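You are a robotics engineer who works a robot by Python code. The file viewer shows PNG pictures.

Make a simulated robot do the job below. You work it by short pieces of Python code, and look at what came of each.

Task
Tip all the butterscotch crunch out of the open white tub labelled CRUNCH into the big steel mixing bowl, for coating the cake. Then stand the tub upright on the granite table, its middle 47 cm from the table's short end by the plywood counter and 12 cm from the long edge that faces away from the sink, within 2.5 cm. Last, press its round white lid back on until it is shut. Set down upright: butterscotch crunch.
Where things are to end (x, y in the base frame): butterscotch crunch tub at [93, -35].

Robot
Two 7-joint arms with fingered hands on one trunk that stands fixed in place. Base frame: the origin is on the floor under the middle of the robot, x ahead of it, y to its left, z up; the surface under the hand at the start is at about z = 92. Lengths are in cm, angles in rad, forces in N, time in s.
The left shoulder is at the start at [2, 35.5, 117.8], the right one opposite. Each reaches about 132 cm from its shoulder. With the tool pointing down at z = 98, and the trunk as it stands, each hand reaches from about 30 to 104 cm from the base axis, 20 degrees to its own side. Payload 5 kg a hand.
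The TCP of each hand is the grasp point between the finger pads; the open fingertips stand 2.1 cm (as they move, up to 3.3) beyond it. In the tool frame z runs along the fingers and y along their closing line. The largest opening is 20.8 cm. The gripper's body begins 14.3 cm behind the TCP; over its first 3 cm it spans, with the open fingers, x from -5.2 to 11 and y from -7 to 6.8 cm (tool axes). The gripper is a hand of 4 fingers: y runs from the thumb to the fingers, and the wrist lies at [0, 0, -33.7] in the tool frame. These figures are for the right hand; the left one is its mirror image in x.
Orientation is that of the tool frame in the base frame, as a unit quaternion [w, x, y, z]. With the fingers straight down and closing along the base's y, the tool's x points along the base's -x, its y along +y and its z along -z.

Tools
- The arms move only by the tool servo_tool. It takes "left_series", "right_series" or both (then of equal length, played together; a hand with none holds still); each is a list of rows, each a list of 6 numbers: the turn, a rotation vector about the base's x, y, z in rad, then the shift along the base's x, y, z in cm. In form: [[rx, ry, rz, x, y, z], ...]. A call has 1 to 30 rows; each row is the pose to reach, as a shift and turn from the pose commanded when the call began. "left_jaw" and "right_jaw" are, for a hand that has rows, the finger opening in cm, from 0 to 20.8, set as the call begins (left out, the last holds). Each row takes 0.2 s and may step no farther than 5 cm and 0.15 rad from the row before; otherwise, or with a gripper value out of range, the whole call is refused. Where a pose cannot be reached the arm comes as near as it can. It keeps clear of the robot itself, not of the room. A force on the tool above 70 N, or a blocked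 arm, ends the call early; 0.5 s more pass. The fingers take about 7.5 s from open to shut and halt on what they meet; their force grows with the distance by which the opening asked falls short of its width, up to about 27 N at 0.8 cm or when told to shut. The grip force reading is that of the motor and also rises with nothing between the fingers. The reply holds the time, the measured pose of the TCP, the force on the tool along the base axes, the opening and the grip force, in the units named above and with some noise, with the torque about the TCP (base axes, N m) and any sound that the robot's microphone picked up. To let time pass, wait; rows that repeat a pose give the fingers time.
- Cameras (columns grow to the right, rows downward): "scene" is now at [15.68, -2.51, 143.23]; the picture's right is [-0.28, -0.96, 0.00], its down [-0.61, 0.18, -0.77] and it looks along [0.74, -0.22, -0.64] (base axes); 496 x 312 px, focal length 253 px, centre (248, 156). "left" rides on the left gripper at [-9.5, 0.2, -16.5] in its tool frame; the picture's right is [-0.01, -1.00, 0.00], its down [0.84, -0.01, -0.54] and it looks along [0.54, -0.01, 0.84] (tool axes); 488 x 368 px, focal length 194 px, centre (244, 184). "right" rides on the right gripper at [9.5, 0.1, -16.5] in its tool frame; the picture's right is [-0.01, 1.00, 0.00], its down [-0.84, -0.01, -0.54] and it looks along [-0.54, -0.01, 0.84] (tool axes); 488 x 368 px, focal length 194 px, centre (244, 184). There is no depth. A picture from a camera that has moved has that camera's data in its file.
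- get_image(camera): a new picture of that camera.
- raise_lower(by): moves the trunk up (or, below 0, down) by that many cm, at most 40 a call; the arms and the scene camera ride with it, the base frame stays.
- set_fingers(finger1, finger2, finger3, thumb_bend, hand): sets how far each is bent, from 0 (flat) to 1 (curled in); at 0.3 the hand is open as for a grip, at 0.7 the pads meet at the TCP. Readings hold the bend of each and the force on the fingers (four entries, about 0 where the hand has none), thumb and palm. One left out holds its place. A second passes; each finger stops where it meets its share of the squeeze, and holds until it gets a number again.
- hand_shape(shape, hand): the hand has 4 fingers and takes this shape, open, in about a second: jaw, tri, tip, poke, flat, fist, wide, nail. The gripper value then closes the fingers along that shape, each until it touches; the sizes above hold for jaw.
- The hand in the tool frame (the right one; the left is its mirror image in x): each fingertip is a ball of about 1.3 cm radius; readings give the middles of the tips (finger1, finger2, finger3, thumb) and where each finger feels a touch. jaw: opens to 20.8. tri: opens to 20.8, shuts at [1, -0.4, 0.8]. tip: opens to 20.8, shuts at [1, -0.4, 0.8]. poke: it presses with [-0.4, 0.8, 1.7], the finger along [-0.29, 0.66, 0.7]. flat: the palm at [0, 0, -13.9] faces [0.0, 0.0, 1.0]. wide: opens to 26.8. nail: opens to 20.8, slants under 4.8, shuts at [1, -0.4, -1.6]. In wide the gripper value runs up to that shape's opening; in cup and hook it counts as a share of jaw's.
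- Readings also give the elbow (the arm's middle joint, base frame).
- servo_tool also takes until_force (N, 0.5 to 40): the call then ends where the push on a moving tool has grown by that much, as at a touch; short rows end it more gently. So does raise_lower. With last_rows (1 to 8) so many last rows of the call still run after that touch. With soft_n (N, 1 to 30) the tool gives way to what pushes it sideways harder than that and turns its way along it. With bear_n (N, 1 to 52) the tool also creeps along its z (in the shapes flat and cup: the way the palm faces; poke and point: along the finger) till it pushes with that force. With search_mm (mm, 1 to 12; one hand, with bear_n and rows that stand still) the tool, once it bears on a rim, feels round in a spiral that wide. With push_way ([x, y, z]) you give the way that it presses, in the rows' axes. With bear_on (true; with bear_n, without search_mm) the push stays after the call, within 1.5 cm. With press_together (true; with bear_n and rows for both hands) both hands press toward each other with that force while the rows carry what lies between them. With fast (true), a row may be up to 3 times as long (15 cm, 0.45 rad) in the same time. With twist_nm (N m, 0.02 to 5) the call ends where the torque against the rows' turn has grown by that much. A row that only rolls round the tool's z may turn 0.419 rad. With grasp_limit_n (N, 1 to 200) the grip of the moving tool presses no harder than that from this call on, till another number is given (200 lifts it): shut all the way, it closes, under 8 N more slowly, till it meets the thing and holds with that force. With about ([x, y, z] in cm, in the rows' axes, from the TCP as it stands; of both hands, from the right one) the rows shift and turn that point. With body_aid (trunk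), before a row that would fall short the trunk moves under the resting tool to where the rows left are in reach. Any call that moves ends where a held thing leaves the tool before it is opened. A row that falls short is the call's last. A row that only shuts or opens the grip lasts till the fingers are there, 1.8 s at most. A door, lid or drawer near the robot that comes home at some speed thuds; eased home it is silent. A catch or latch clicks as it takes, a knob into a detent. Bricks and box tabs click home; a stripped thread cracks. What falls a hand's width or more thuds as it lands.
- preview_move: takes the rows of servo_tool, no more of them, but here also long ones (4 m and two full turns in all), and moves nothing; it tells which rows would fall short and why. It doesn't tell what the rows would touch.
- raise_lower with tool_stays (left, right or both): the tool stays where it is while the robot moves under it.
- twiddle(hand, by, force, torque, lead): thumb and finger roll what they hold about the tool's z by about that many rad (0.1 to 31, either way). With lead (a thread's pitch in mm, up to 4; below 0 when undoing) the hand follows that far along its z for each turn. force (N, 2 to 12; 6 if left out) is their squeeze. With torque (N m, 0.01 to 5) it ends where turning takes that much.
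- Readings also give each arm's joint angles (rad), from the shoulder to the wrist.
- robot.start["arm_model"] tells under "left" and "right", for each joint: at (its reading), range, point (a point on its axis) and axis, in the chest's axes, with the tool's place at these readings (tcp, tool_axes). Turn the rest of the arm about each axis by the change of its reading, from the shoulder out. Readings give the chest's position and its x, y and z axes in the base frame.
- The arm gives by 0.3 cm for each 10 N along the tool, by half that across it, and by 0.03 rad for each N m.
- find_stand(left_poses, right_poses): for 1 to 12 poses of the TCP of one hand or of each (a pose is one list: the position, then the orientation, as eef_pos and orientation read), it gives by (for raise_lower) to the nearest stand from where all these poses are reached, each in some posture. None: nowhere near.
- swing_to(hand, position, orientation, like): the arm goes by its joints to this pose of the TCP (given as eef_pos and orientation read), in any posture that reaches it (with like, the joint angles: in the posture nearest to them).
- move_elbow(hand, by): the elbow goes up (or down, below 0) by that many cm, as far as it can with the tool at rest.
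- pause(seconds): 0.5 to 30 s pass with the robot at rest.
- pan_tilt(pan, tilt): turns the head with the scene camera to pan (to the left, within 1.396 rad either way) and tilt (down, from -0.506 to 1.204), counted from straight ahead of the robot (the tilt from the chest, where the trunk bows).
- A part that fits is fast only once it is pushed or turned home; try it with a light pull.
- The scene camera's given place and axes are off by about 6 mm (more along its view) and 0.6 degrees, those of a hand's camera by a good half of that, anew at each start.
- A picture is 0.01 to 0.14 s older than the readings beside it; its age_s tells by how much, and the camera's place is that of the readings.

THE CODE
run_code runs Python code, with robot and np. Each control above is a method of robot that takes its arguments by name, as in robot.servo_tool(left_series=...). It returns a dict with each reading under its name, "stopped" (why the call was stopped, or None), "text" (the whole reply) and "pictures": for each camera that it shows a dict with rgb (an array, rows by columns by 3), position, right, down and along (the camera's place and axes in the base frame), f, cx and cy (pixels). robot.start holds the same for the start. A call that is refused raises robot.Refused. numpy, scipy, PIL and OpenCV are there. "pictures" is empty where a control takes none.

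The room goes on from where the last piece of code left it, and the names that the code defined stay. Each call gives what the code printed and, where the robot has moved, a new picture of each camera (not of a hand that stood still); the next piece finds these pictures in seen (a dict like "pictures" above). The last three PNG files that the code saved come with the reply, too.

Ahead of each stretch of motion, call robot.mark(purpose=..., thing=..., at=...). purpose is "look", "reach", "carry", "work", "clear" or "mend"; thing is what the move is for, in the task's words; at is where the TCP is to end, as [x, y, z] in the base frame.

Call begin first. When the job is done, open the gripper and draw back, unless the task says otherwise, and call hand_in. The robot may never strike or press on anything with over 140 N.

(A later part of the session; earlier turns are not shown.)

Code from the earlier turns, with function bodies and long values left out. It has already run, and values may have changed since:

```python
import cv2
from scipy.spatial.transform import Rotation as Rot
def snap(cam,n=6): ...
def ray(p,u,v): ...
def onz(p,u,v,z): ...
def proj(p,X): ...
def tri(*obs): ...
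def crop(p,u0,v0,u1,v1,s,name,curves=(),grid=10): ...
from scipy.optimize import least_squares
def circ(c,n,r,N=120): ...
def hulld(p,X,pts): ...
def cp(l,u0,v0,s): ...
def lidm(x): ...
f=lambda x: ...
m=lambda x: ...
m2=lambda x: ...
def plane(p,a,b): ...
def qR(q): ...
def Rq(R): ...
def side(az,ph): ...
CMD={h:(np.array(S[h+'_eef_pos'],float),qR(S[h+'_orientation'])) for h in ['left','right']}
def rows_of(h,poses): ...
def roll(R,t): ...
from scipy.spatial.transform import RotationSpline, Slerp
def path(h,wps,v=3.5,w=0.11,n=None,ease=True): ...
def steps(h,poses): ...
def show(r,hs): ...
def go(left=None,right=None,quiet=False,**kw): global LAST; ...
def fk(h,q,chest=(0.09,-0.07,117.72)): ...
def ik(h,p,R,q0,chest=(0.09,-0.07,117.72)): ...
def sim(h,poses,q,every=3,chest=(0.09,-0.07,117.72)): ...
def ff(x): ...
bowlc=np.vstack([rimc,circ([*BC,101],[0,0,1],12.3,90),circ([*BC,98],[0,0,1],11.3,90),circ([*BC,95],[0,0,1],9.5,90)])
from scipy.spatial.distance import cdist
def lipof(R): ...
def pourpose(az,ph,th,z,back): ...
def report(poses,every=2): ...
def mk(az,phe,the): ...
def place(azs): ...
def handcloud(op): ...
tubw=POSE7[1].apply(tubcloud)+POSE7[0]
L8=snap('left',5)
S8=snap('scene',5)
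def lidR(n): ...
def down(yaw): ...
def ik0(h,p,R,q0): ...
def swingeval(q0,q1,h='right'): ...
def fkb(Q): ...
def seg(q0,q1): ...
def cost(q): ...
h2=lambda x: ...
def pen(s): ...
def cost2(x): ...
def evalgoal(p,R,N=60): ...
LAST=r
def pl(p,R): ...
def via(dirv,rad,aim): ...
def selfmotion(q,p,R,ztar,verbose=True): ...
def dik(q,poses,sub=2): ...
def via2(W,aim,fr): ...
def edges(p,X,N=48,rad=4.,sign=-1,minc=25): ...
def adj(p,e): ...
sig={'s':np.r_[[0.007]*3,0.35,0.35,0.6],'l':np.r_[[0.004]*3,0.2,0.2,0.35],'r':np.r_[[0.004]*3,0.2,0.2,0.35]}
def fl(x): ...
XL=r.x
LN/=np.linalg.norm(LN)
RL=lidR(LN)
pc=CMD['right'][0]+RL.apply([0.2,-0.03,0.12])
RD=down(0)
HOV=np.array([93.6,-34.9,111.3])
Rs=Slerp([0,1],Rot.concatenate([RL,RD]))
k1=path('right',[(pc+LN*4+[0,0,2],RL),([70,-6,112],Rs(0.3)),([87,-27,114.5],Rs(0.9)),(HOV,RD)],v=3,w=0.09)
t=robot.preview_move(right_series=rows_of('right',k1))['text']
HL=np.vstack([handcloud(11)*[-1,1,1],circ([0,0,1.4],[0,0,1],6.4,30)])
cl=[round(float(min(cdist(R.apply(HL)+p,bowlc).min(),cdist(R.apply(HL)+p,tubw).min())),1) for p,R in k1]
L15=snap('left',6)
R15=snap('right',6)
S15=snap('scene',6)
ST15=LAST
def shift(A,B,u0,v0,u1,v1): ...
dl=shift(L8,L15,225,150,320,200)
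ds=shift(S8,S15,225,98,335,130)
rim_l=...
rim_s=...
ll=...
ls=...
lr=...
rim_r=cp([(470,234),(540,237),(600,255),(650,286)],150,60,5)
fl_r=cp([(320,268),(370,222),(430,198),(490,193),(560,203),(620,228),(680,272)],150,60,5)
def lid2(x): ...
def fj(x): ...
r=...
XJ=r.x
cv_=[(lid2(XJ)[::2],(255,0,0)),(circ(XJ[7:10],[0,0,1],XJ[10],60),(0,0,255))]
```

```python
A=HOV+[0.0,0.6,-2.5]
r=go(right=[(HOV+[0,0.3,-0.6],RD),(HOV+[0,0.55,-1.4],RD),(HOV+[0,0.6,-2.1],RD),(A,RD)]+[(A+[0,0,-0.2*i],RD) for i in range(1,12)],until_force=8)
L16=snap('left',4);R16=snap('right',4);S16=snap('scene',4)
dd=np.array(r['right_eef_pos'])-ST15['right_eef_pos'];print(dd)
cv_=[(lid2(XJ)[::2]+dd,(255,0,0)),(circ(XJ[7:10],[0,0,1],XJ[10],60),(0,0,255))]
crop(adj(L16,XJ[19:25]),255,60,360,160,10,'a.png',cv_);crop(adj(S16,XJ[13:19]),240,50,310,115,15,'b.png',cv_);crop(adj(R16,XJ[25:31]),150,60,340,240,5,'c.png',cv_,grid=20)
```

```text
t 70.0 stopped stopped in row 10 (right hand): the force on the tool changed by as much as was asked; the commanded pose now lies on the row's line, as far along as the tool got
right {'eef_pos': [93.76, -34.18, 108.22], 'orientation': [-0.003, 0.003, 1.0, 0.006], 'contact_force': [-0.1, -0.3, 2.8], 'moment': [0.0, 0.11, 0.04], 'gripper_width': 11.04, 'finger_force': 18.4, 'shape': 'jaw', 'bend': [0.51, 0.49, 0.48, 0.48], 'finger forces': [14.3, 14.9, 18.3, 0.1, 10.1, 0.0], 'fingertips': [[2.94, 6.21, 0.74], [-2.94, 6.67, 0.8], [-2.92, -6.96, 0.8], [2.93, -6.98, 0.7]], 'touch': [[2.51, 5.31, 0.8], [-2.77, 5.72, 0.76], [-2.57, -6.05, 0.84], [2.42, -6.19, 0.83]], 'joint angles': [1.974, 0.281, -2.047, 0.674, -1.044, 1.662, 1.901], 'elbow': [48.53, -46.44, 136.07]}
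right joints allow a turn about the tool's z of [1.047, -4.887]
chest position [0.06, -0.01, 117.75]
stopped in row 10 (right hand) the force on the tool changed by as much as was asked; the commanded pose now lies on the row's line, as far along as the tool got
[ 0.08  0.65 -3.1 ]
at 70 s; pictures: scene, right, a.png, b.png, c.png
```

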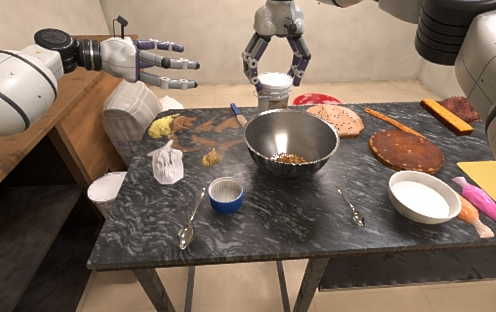

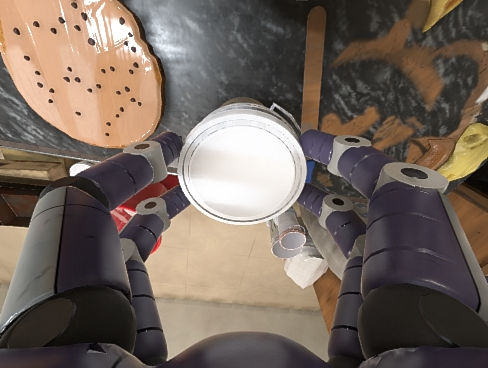

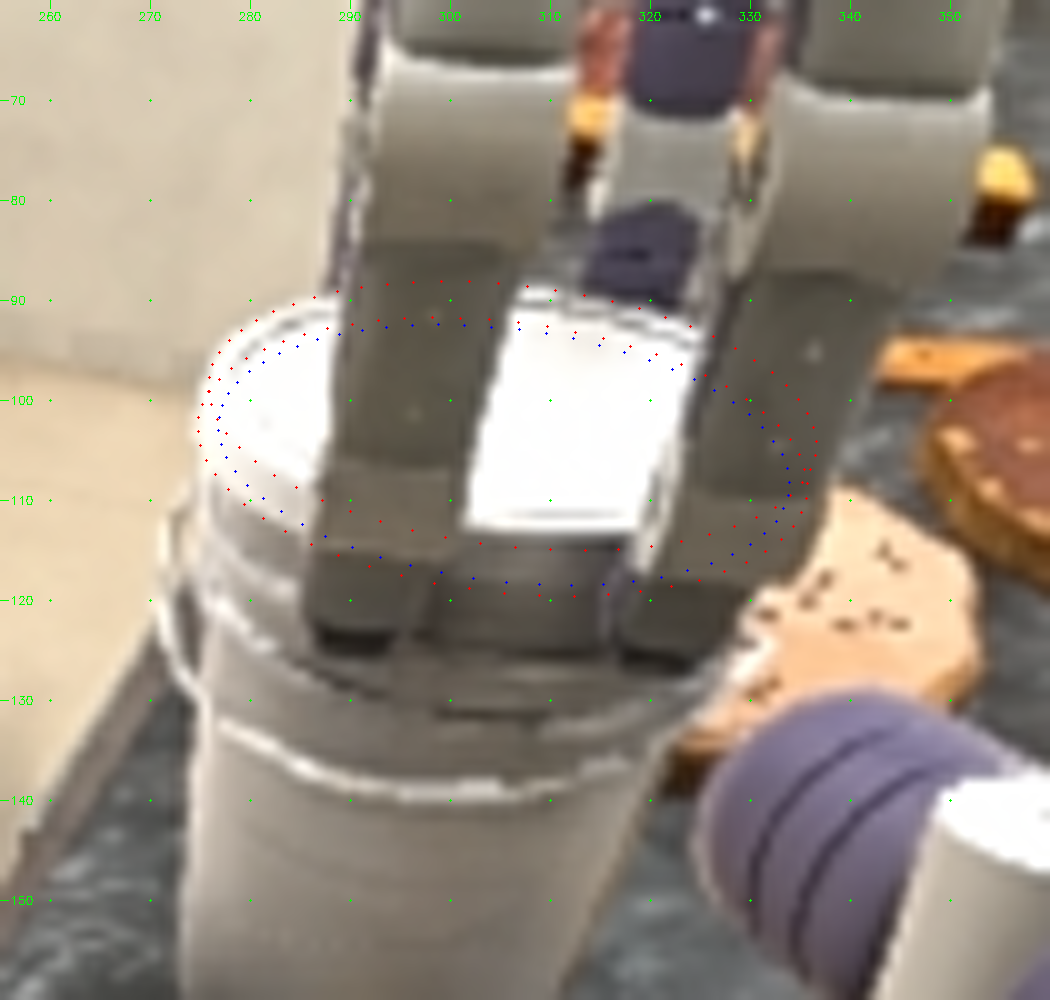

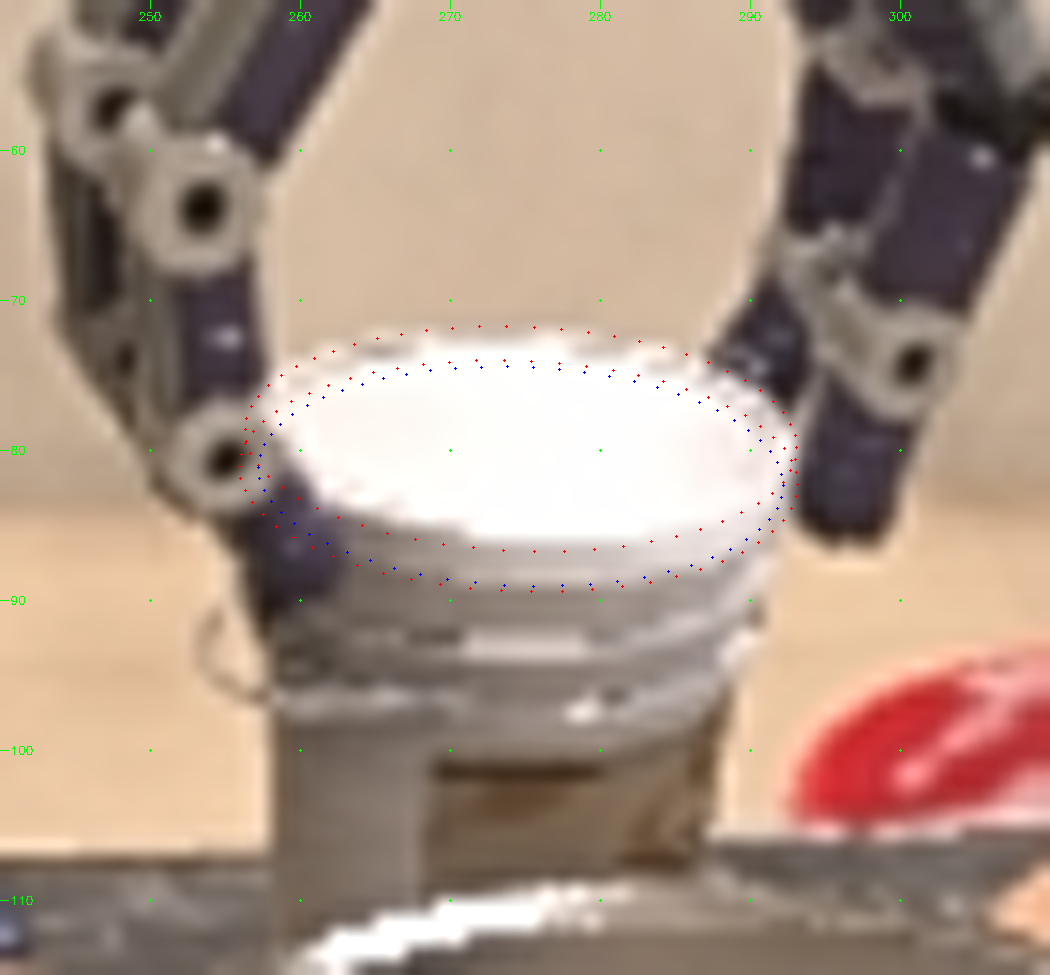

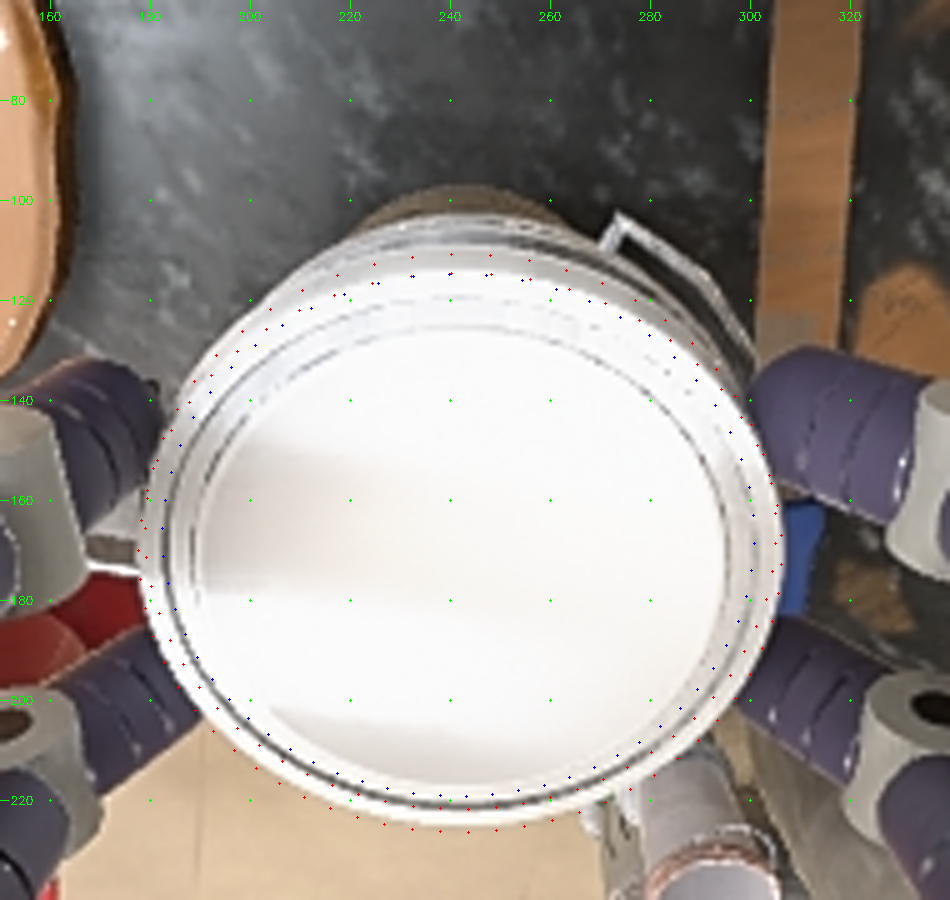

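```python
robot.mark(purpose='work',thing='round white lid',at=[93.7,-34.2,107.4])
ST16=LAST
r=go(right=[CMD['right']]*6,bear_n=30)
print([l for l in r['text'].split('\n') if not l.startswith(('left_','right_'))])
```

```text
t 71.6 stopped None
right {'eef_pos': [93.73, -34.41, 106.65], 'orientation': [0.0, 0.003, 1.0, 0.004], 'contact_force': [1.2, -3.7, 24.3], 'mean force': [1.15, -1.17, 12.22], 'moment': [0.16, -0.11, -0.03], 'gripper_width': 9.83, 'finger_force': 17.5, 'shape': 'jaw', 'bend': [0.54, 0.52, 0.51, 0.5], 'finger forces': [14.7, 16.7, 21.9, 0.1, 14.7, 0.1], 'fingertips': [[2.89, 5.62, 0.73], [-2.84, 5.85, 0.66], [-2.9, -6.41, 0.78], [3.06, -6.42, 0.74]], 'touch': [[2.6, 4.67, 0.71], [-2.8, 5.01, 0.7], [-2.53, -5.53, 0.51], [2.34, -5.78, -0.22]], 'joint angles': [1.963, 0.295, -2.047, 0.71, -1.054, 1.634, 1.918], 'elbow': [48.89, -47.01, 135.17]}
right joints allow a turn about the tool's z of [1.047, -4.887]
chest position [-0.14, 0.0, 117.84]
['time_s: 71.6', "right joints allow a turn about the tool's z of: [1.047, -4.887]", 'trunk travel left (down, up): [-55.7, 6.4]', 'chest position: [-0.14, 0.0, 117.84]', 'chest axes: [[1.0, -0.0004, -0.0003], [0.0004, 1.0, -0.0003], [0.0003, 0.0003, 1.0]]', 'head pan, tilt: [-0.286, 0.691]']
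at 72 s; pictures: scene, right
```

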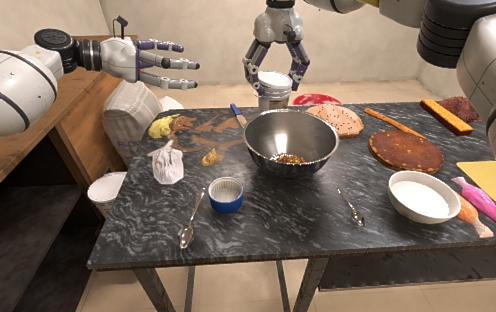

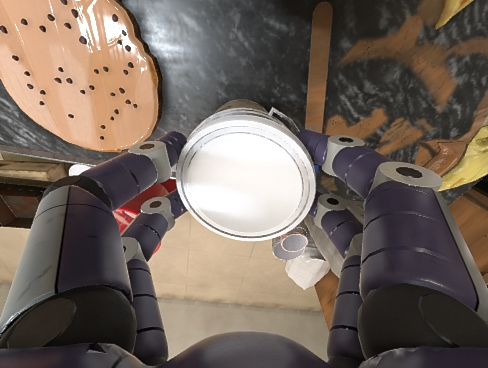

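```python
L17=snap('left',4);R17=snap('right',4);S17=snap('scene',4);ST17=LAST
crop(adj(L17,XJ[19:25]),255,60,360,180,9,'a.png',cv_);crop(adj(S17,XJ[13:19]),240,50,310,115,15,'b.png',cv_);crop(adj(R17,XJ[25:31]),150,70,340,260,5,'c.png',cv_,grid=20)
```

```text
at 72 s; pictures: a.png, b.png, c.png
```

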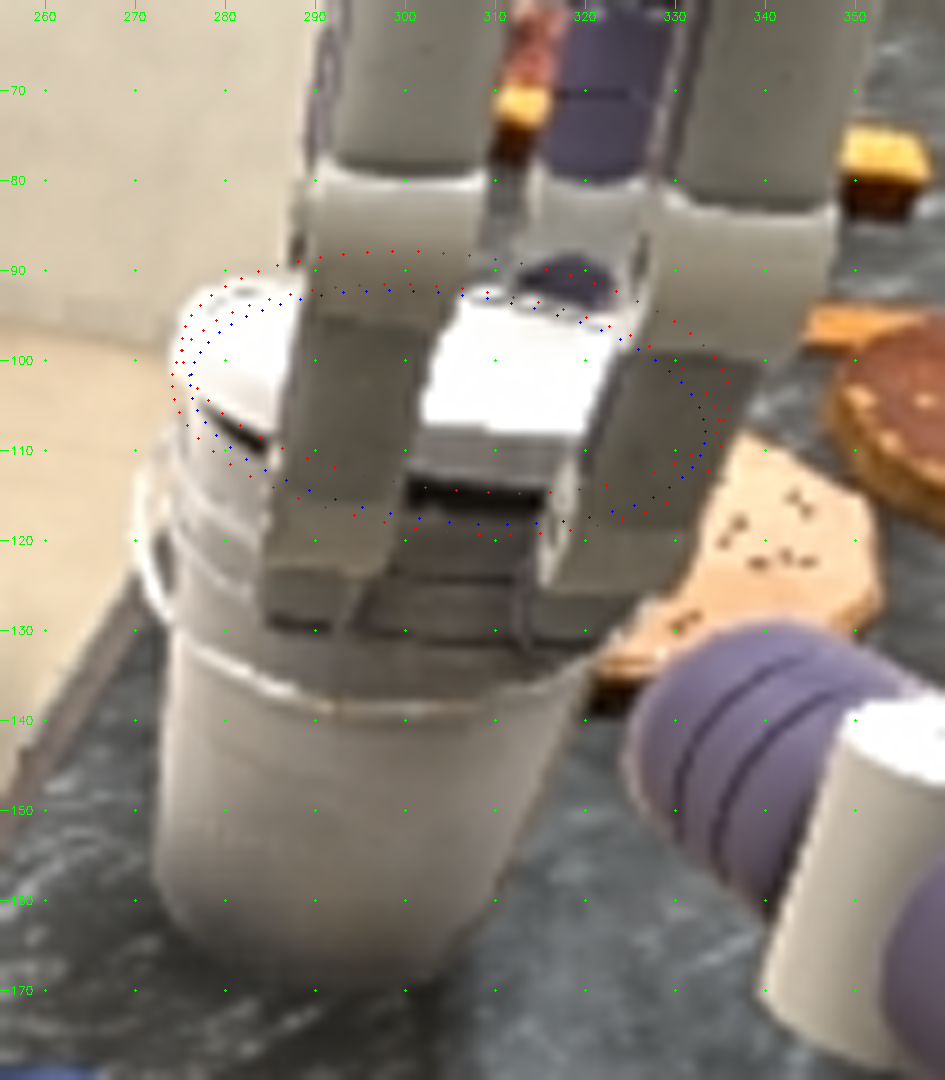

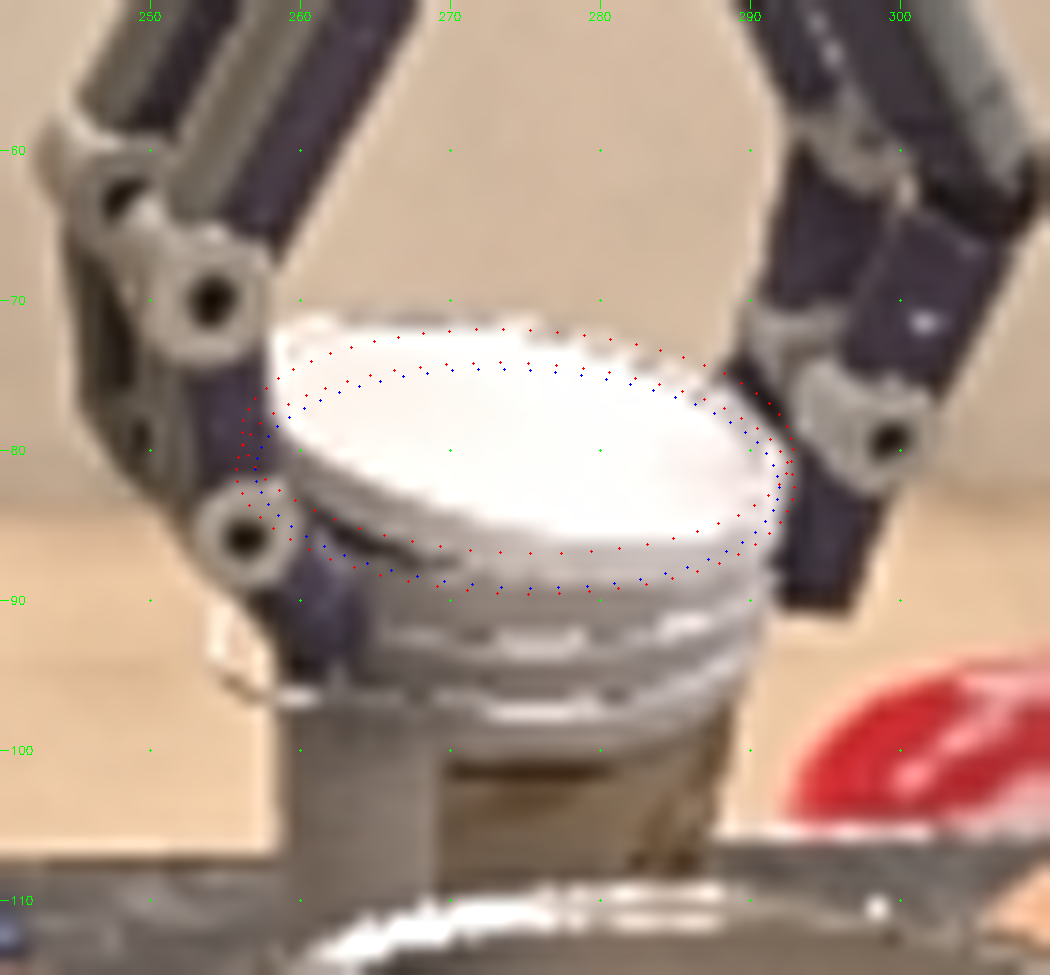

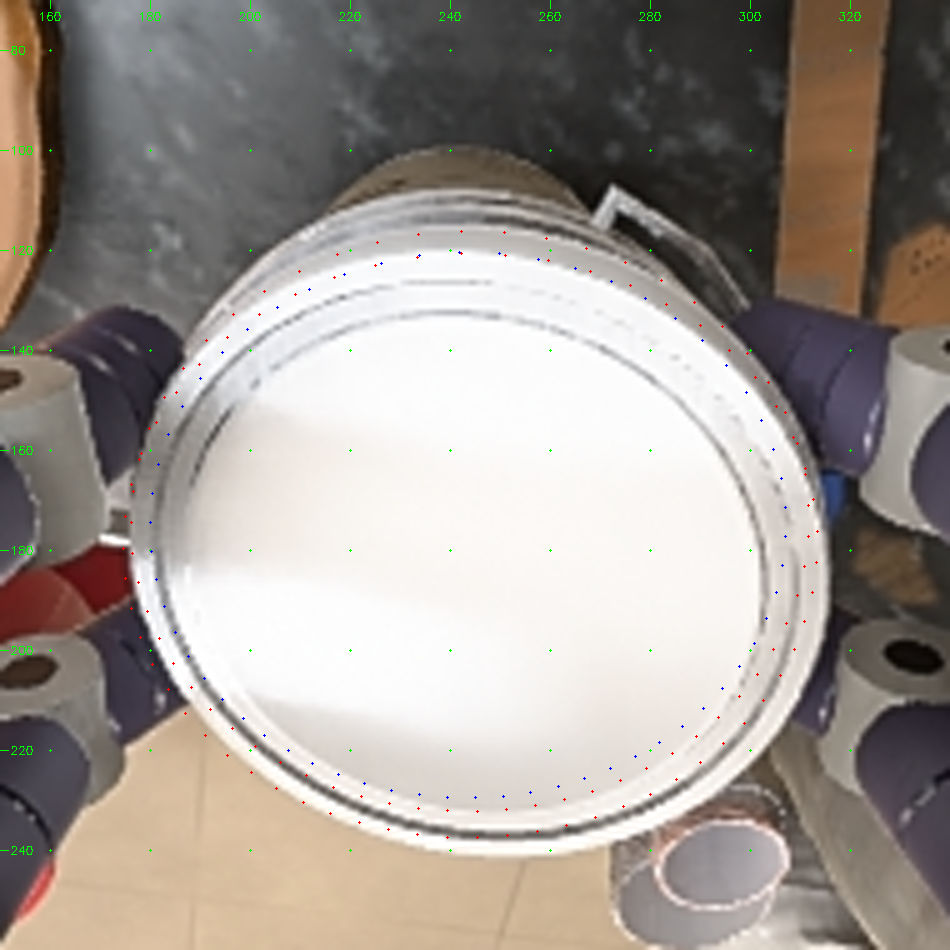

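```python
robot.mark(purpose='mend',thing='round white lid',at=[93.7,-34.4,108.2])
p,R=CMD['right']
r=go(right=[(p+[0,0,0.5],R),(p+[0,0,0.7],R),(p+[0,0,0.7],R),(p+[0,0,0.7],R),(p+[0,0,0.7],R),(p+[0,0,1.2],R),(p+[0,0,2.0],R)],right_jaw=13.8)
L18=snap('left',5);R18=snap('right',5);S18=snap('scene',5);ST18=LAST
crop(adj(L18,XJ[19:25]),255,60,360,180,9,'a.png',cv_);crop(adj(S18,XJ[13:19]),240,50,310,115,15,'b.png',cv_);crop(adj(R18,XJ[25:31]),150,70,340,260,5,'c.png',cv_,grid=20)
```

```text
t 73.5 stopped None
right {'eef_pos': [93.7, -34.3, 107.2], 'orientation': [-0.003, 0.003, 1.0, 0.002], 'contact_force': [0.8, -0.1, 0.3], 'moment': [0.03, 0.05, 0.0], 'gripper_width': 13.7, 'finger_force': 0.0, 'shape': 'jaw', 'bend': [0.43, 0.44, 0.43, 0.43], 'finger forces': [0.1, 0.0, 0.1, 0.0, 0.0, 0.0], 'fingertips': [[3.0, 8.17, 0.78], [-3.03, 8.24, 0.85], [-2.87, -8.18, 0.77], [2.89, -8.13, 0.91]], 'joint angles': [1.967, 0.284, -2.047, 0.686, -1.056, 1.655, 1.906], 'elbow': [48.7, -46.62, 135.28]}
right joints allow a turn about the tool's z of [1.047, -4.887]
chest position [0.06, -0.0, 117.99]
at 73 s; pictures: scene, right, a.png, b.png, c.png
```

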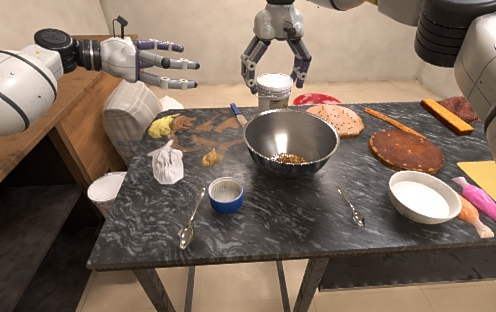

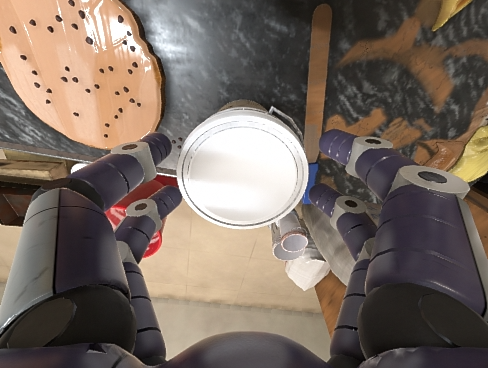

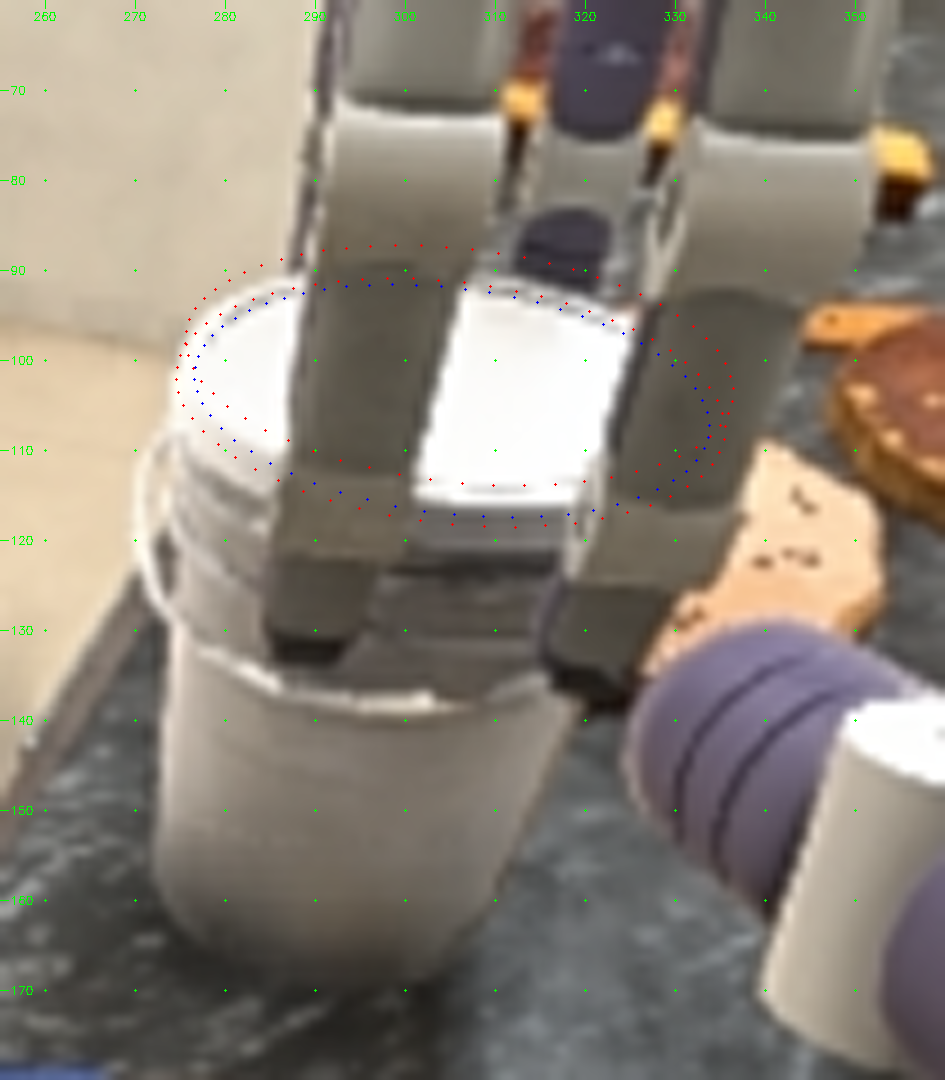

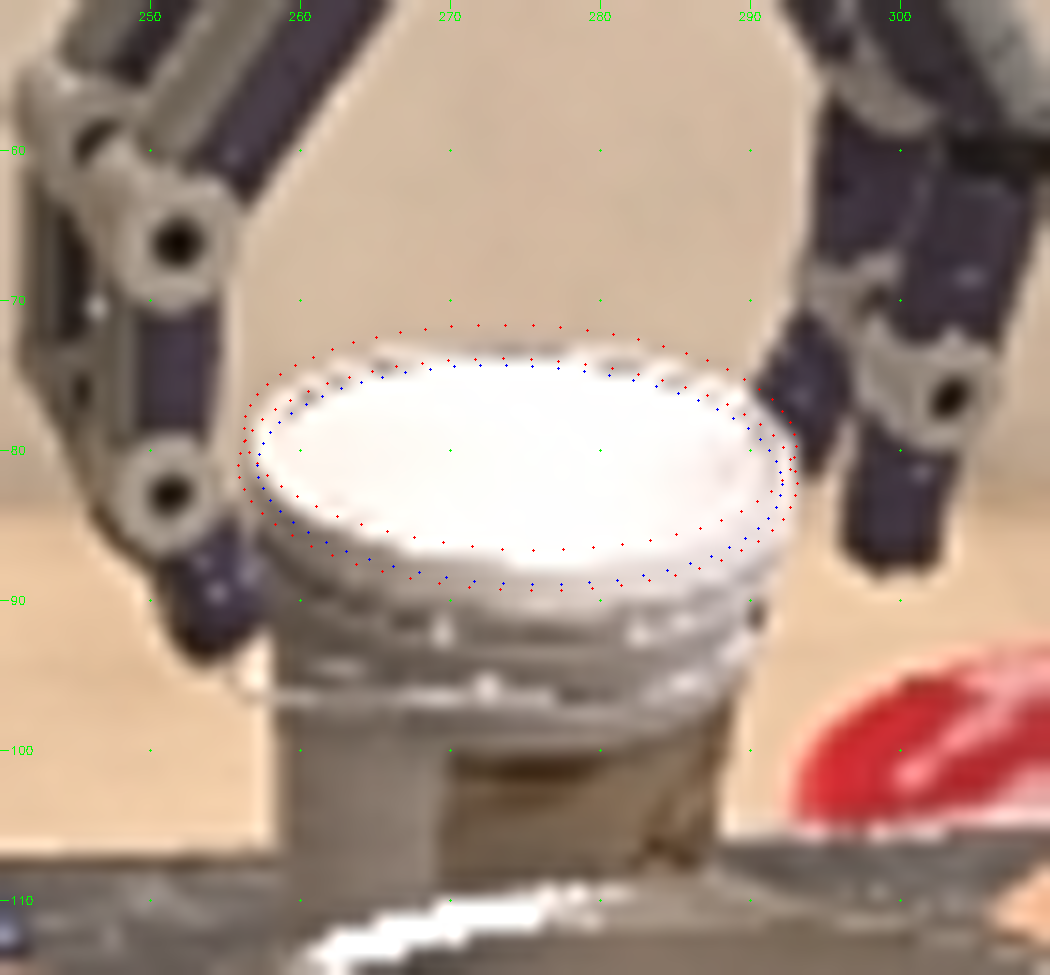

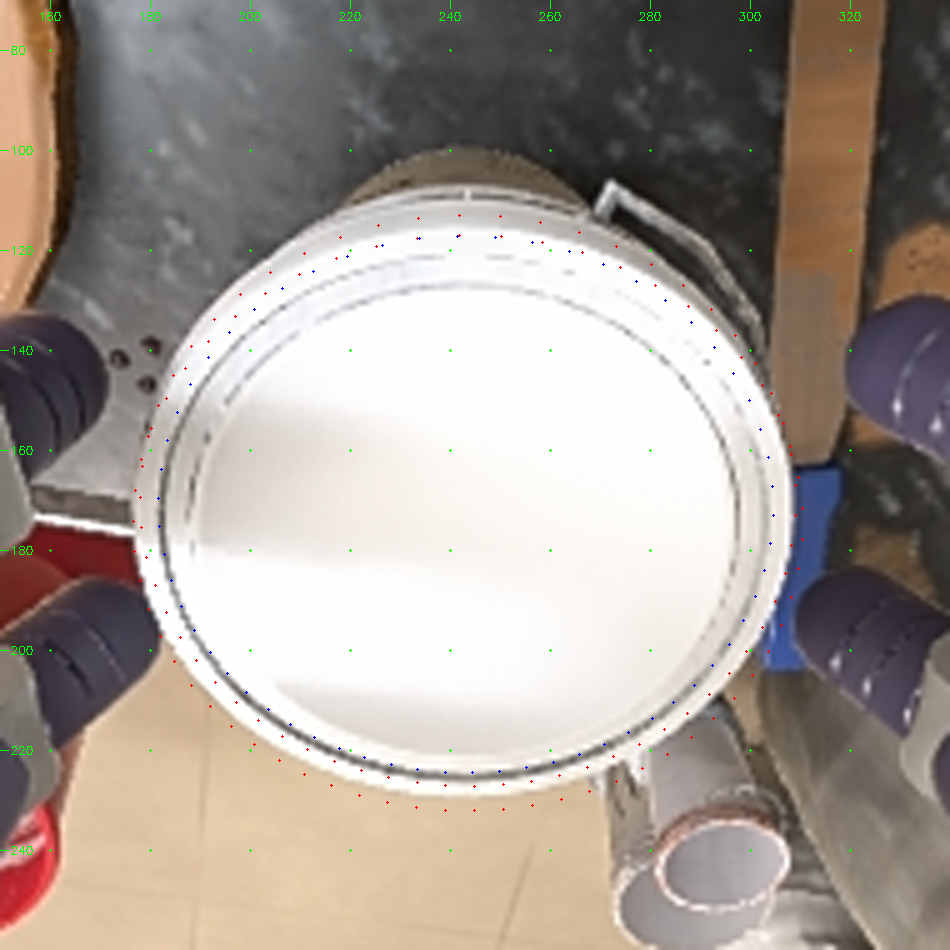

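```python
CMD['right']=(np.array(LAST['right_eef_pos']),CMD['right'][1]);p,R=CMD['right']
UP=np.array([93.85,-34.65,110.9])
robot.mark(purpose='work',thing='round white lid',at=[93.85,-34.65,109.3])
r=go(right=[(p+(UP-p)*s,R) for s in (0.35,0.75,1)],quiet=True)
r=go(right=[CMD['right']],right_jaw=5,grasp_limit_n=200)
if r['right_gripper_width']>5.6: r=go(right=[CMD['right']]*3)
L19=snap('left',5);R19=snap('right',5);S19=snap('scene',5);ST19=LAST
crop(adj(L19,XJ[19:25]),255,60,360,180,9,'a.png',cv_)
```

```text
t 76.7 stopped None
right {'eef_pos': [93.92, -34.55, 110.85], 'orientation': [-0.003, 0.003, 1.0, 0.001], 'contact_force': [0.8, 0.3, 0.2], 'mean force': [0.22, 0.1, -0.19], 'moment': [0.0, 0.01, -0.02], 'gripper_width': 4.96, 'finger_force': 0.1, 'shape': 'jaw', 'bend': [0.61, 0.61, 0.61, 0.6], 'finger forces': [0.0, 0.1, 0.0, 0.0, 0.1, 0.1], 'fingertips': [[2.89, 3.63, 0.84], [-2.9, 3.71, 0.84], [-2.89, -3.76, 0.98], [2.87, -3.77, 0.82]], 'joint angles': [1.981, 0.248, -2.037, 0.595, -1.054, 1.714, 1.866], 'elbow': [48.99, -44.66, 136.28]}
right joints allow a turn about the tool's z of [1.222, -4.887]
chest position [0.05, 0.01, 117.99]
at 77 s; pictures: scene, right, a.png
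```

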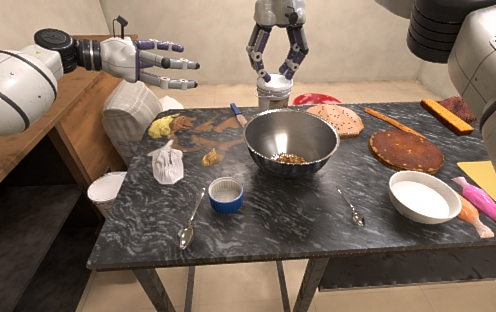

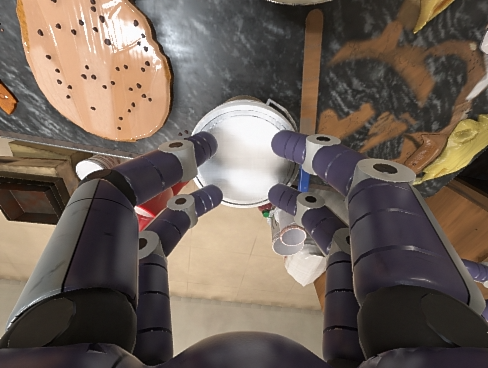

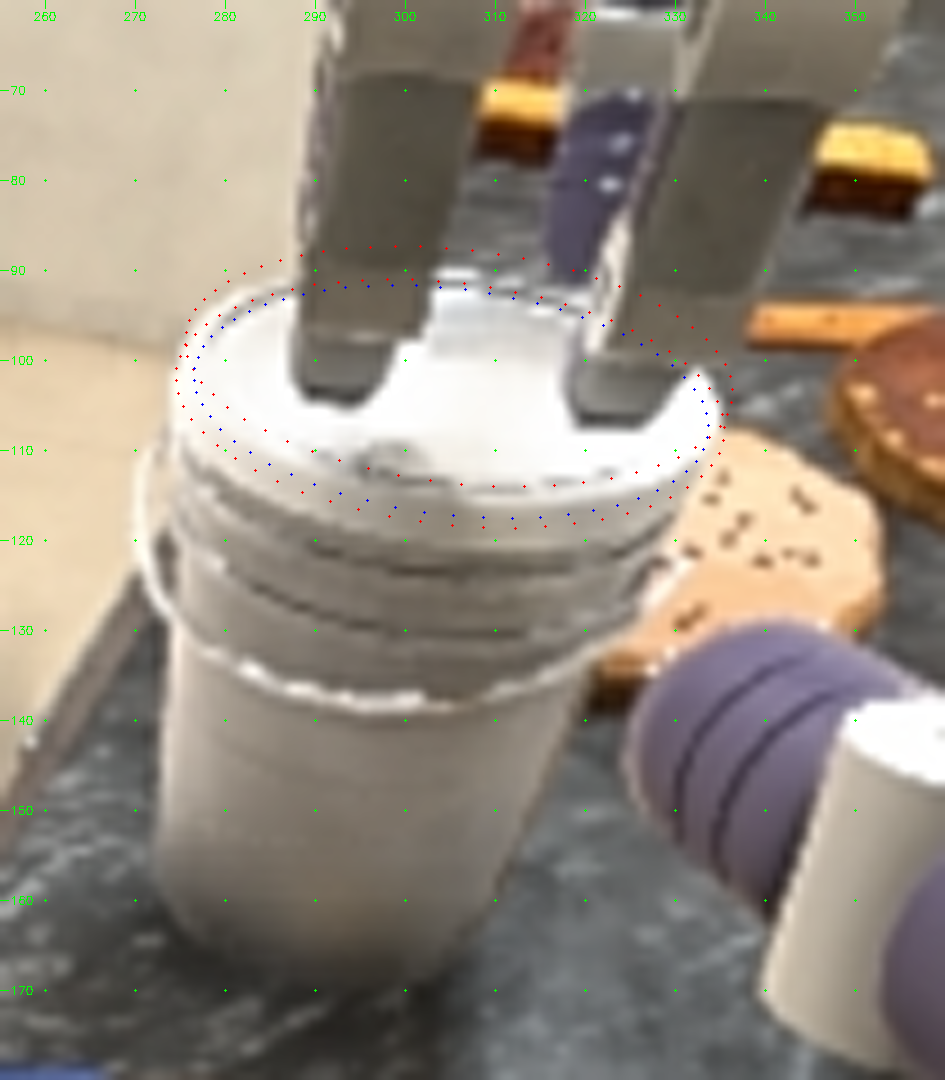

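```python
p,R=CMD['right']
r=go(right=[(p+[-0.05,-0.1,-0.5],R)]+[(p+[-0.05,-0.1,-0.8],R)]*12,bear_n=40)
print([l for l in r['text'].split('\n') if not l.startswith(('left_','right_'))])
L20=snap('left',5);ST20=LAST
crop(adj(L20,XJ[19:25]),255,60,360,180,9,'a.png',cv_)
```

```text
t 79.8 stopped None
right {'eef_pos': [93.72, -34.8, 109.8], 'orientation': [-0.002, 0.0, 1.0, -0.008], 'contact_force': [1.1, -5.0, 37.7], 'mean force': [3.24, -3.02, 37.17], 'moment': [-0.6, 0.32, 0.24], 'gripper_width': 4.79, 'finger_force': 0.4, 'shape': 'jaw', 'bend': [0.65, 0.64, 0.64, 0.61], 'finger forces': [6.3, 7.4, 4.5, 0.0, 20.2, 0.1], 'fingertips': [[2.94, 2.8, 0.57], [-2.86, 2.93, 0.49], [-2.98, -3.06, 0.61], [2.9, -3.38, 0.77]], 'touch': [[2.52, 2.48, 2.04], [-3.6, 2.54, 1.96], [-3.41, -2.77, 2.12], [3.1, -3.76, 2.11]], 'joint angles': [1.976, 0.257, -2.04, 0.627, -1.07, 1.698, 1.876], 'elbow': [48.56, -45.38, 135.83]}
right joints allow a turn about the tool's z of [1.047, -4.887]
chest position [-0.11, 0.11, 117.88]
heard snap
['time_s: 79.8', "right joints allow a turn about the tool's z of: [1.047, -4.887]", 'trunk travel left (down, up): [-55.7, 6.4]', 'chest position: [-0.11, 0.11, 117.88]', 'chest axes: [[1.0, -0.0001, 0.0005], [0.0001, 1.0, -0.0005], [-0.0005, 0.0005, 1.0]]', 'head pan, tilt: [-0.286, 0.691]', 'heard: snap']
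at 80 s; pictures: scene, right, a.png
```

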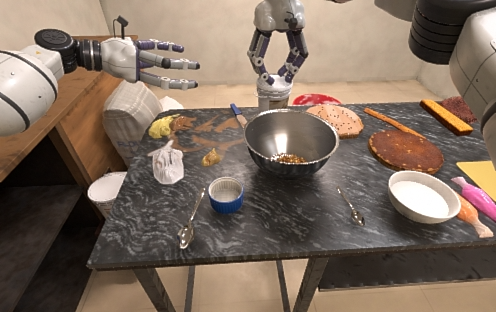

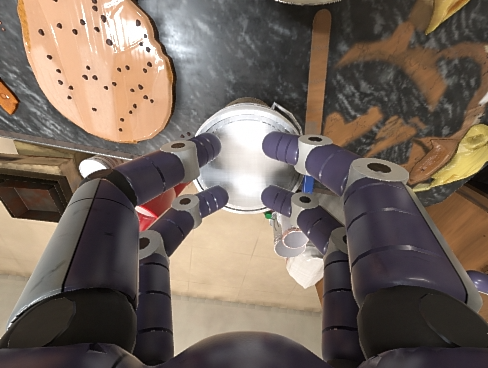

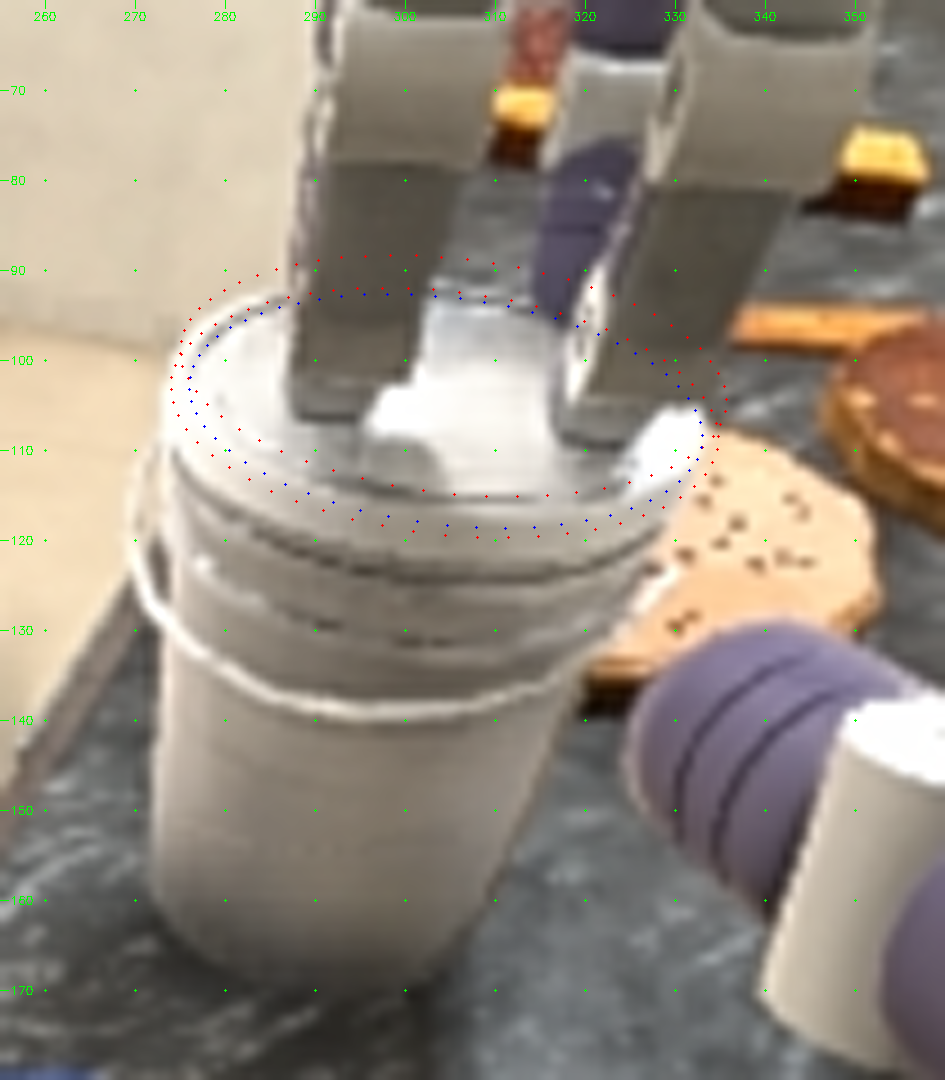

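```python
p,R=CMD['right'];OUT=p+[-13,-3,16]
kk=path('right',[(p+[-0.5,0,5.5],R),(OUT,R)],v=3)
t=robot.preview_move(right_series=rows_of('right',kk))['text'];print(steps('right',kk),t)
assert 'every row' in t
robot.mark(purpose='clear',thing='round white lid',at=(OUT-[0,0,1.5]).tolist())
r=go(right=kk,right_jaw=14)
L21=snap('left',8);R21=snap('right',8);S21=snap('scene',8)
crop(adj(L21,XJ[19:25]),260,75,350,180,10,'a.png',grid=10);crop(R21,170,110,340,280,6,'b.png',grid=20);crop(S21,120,50,400,270,5,'c.png',grid=0)
```

```text
(10, np.float64(3.25), 0.0) every row is in reach
right fingertips at the last pose, as now bent (base frame): [[77.9, -34.9, 123.1], [83.7, -34.8, 123.2], [83.7, -40.8, 123.1], [77.9, -41.1, 123.0]]
t 82.3 stopped None
right {'eef_pos': [80.9, -37.58, 123.94], 'orientation': [0.0, 0.002, 1.0, 0.001], 'contact_force': [0.2, -1.0, 0.0], 'moment': [0.11, 0.04, 0.01], 'gripper_width': 14.07, 'finger_force': 0.1, 'shape': 'jaw', 'bend': [0.43, 0.43, 0.43, 0.43], 'finger forces': [0.1, 0.0, 0.0, 0.0, 0.0, 0.0], 'fingertips': [[2.94, 8.35, 0.77], [-2.93, 8.32, 0.75], [-2.89, -8.3, 0.7], [3.02, -8.25, 0.75]], 'joint angles': [2.246, 0.494, -2.007, 1.063, -1.019, 1.784, 2.075], 'elbow': [39.12, -56.72, 145.66]}
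right joints allow a turn about the tool's z of [1.047, -5.061]
chest position [0.15, -0.01, 117.84]
at 82 s; pictures: scene, right, a.png, b.png, c.png
```

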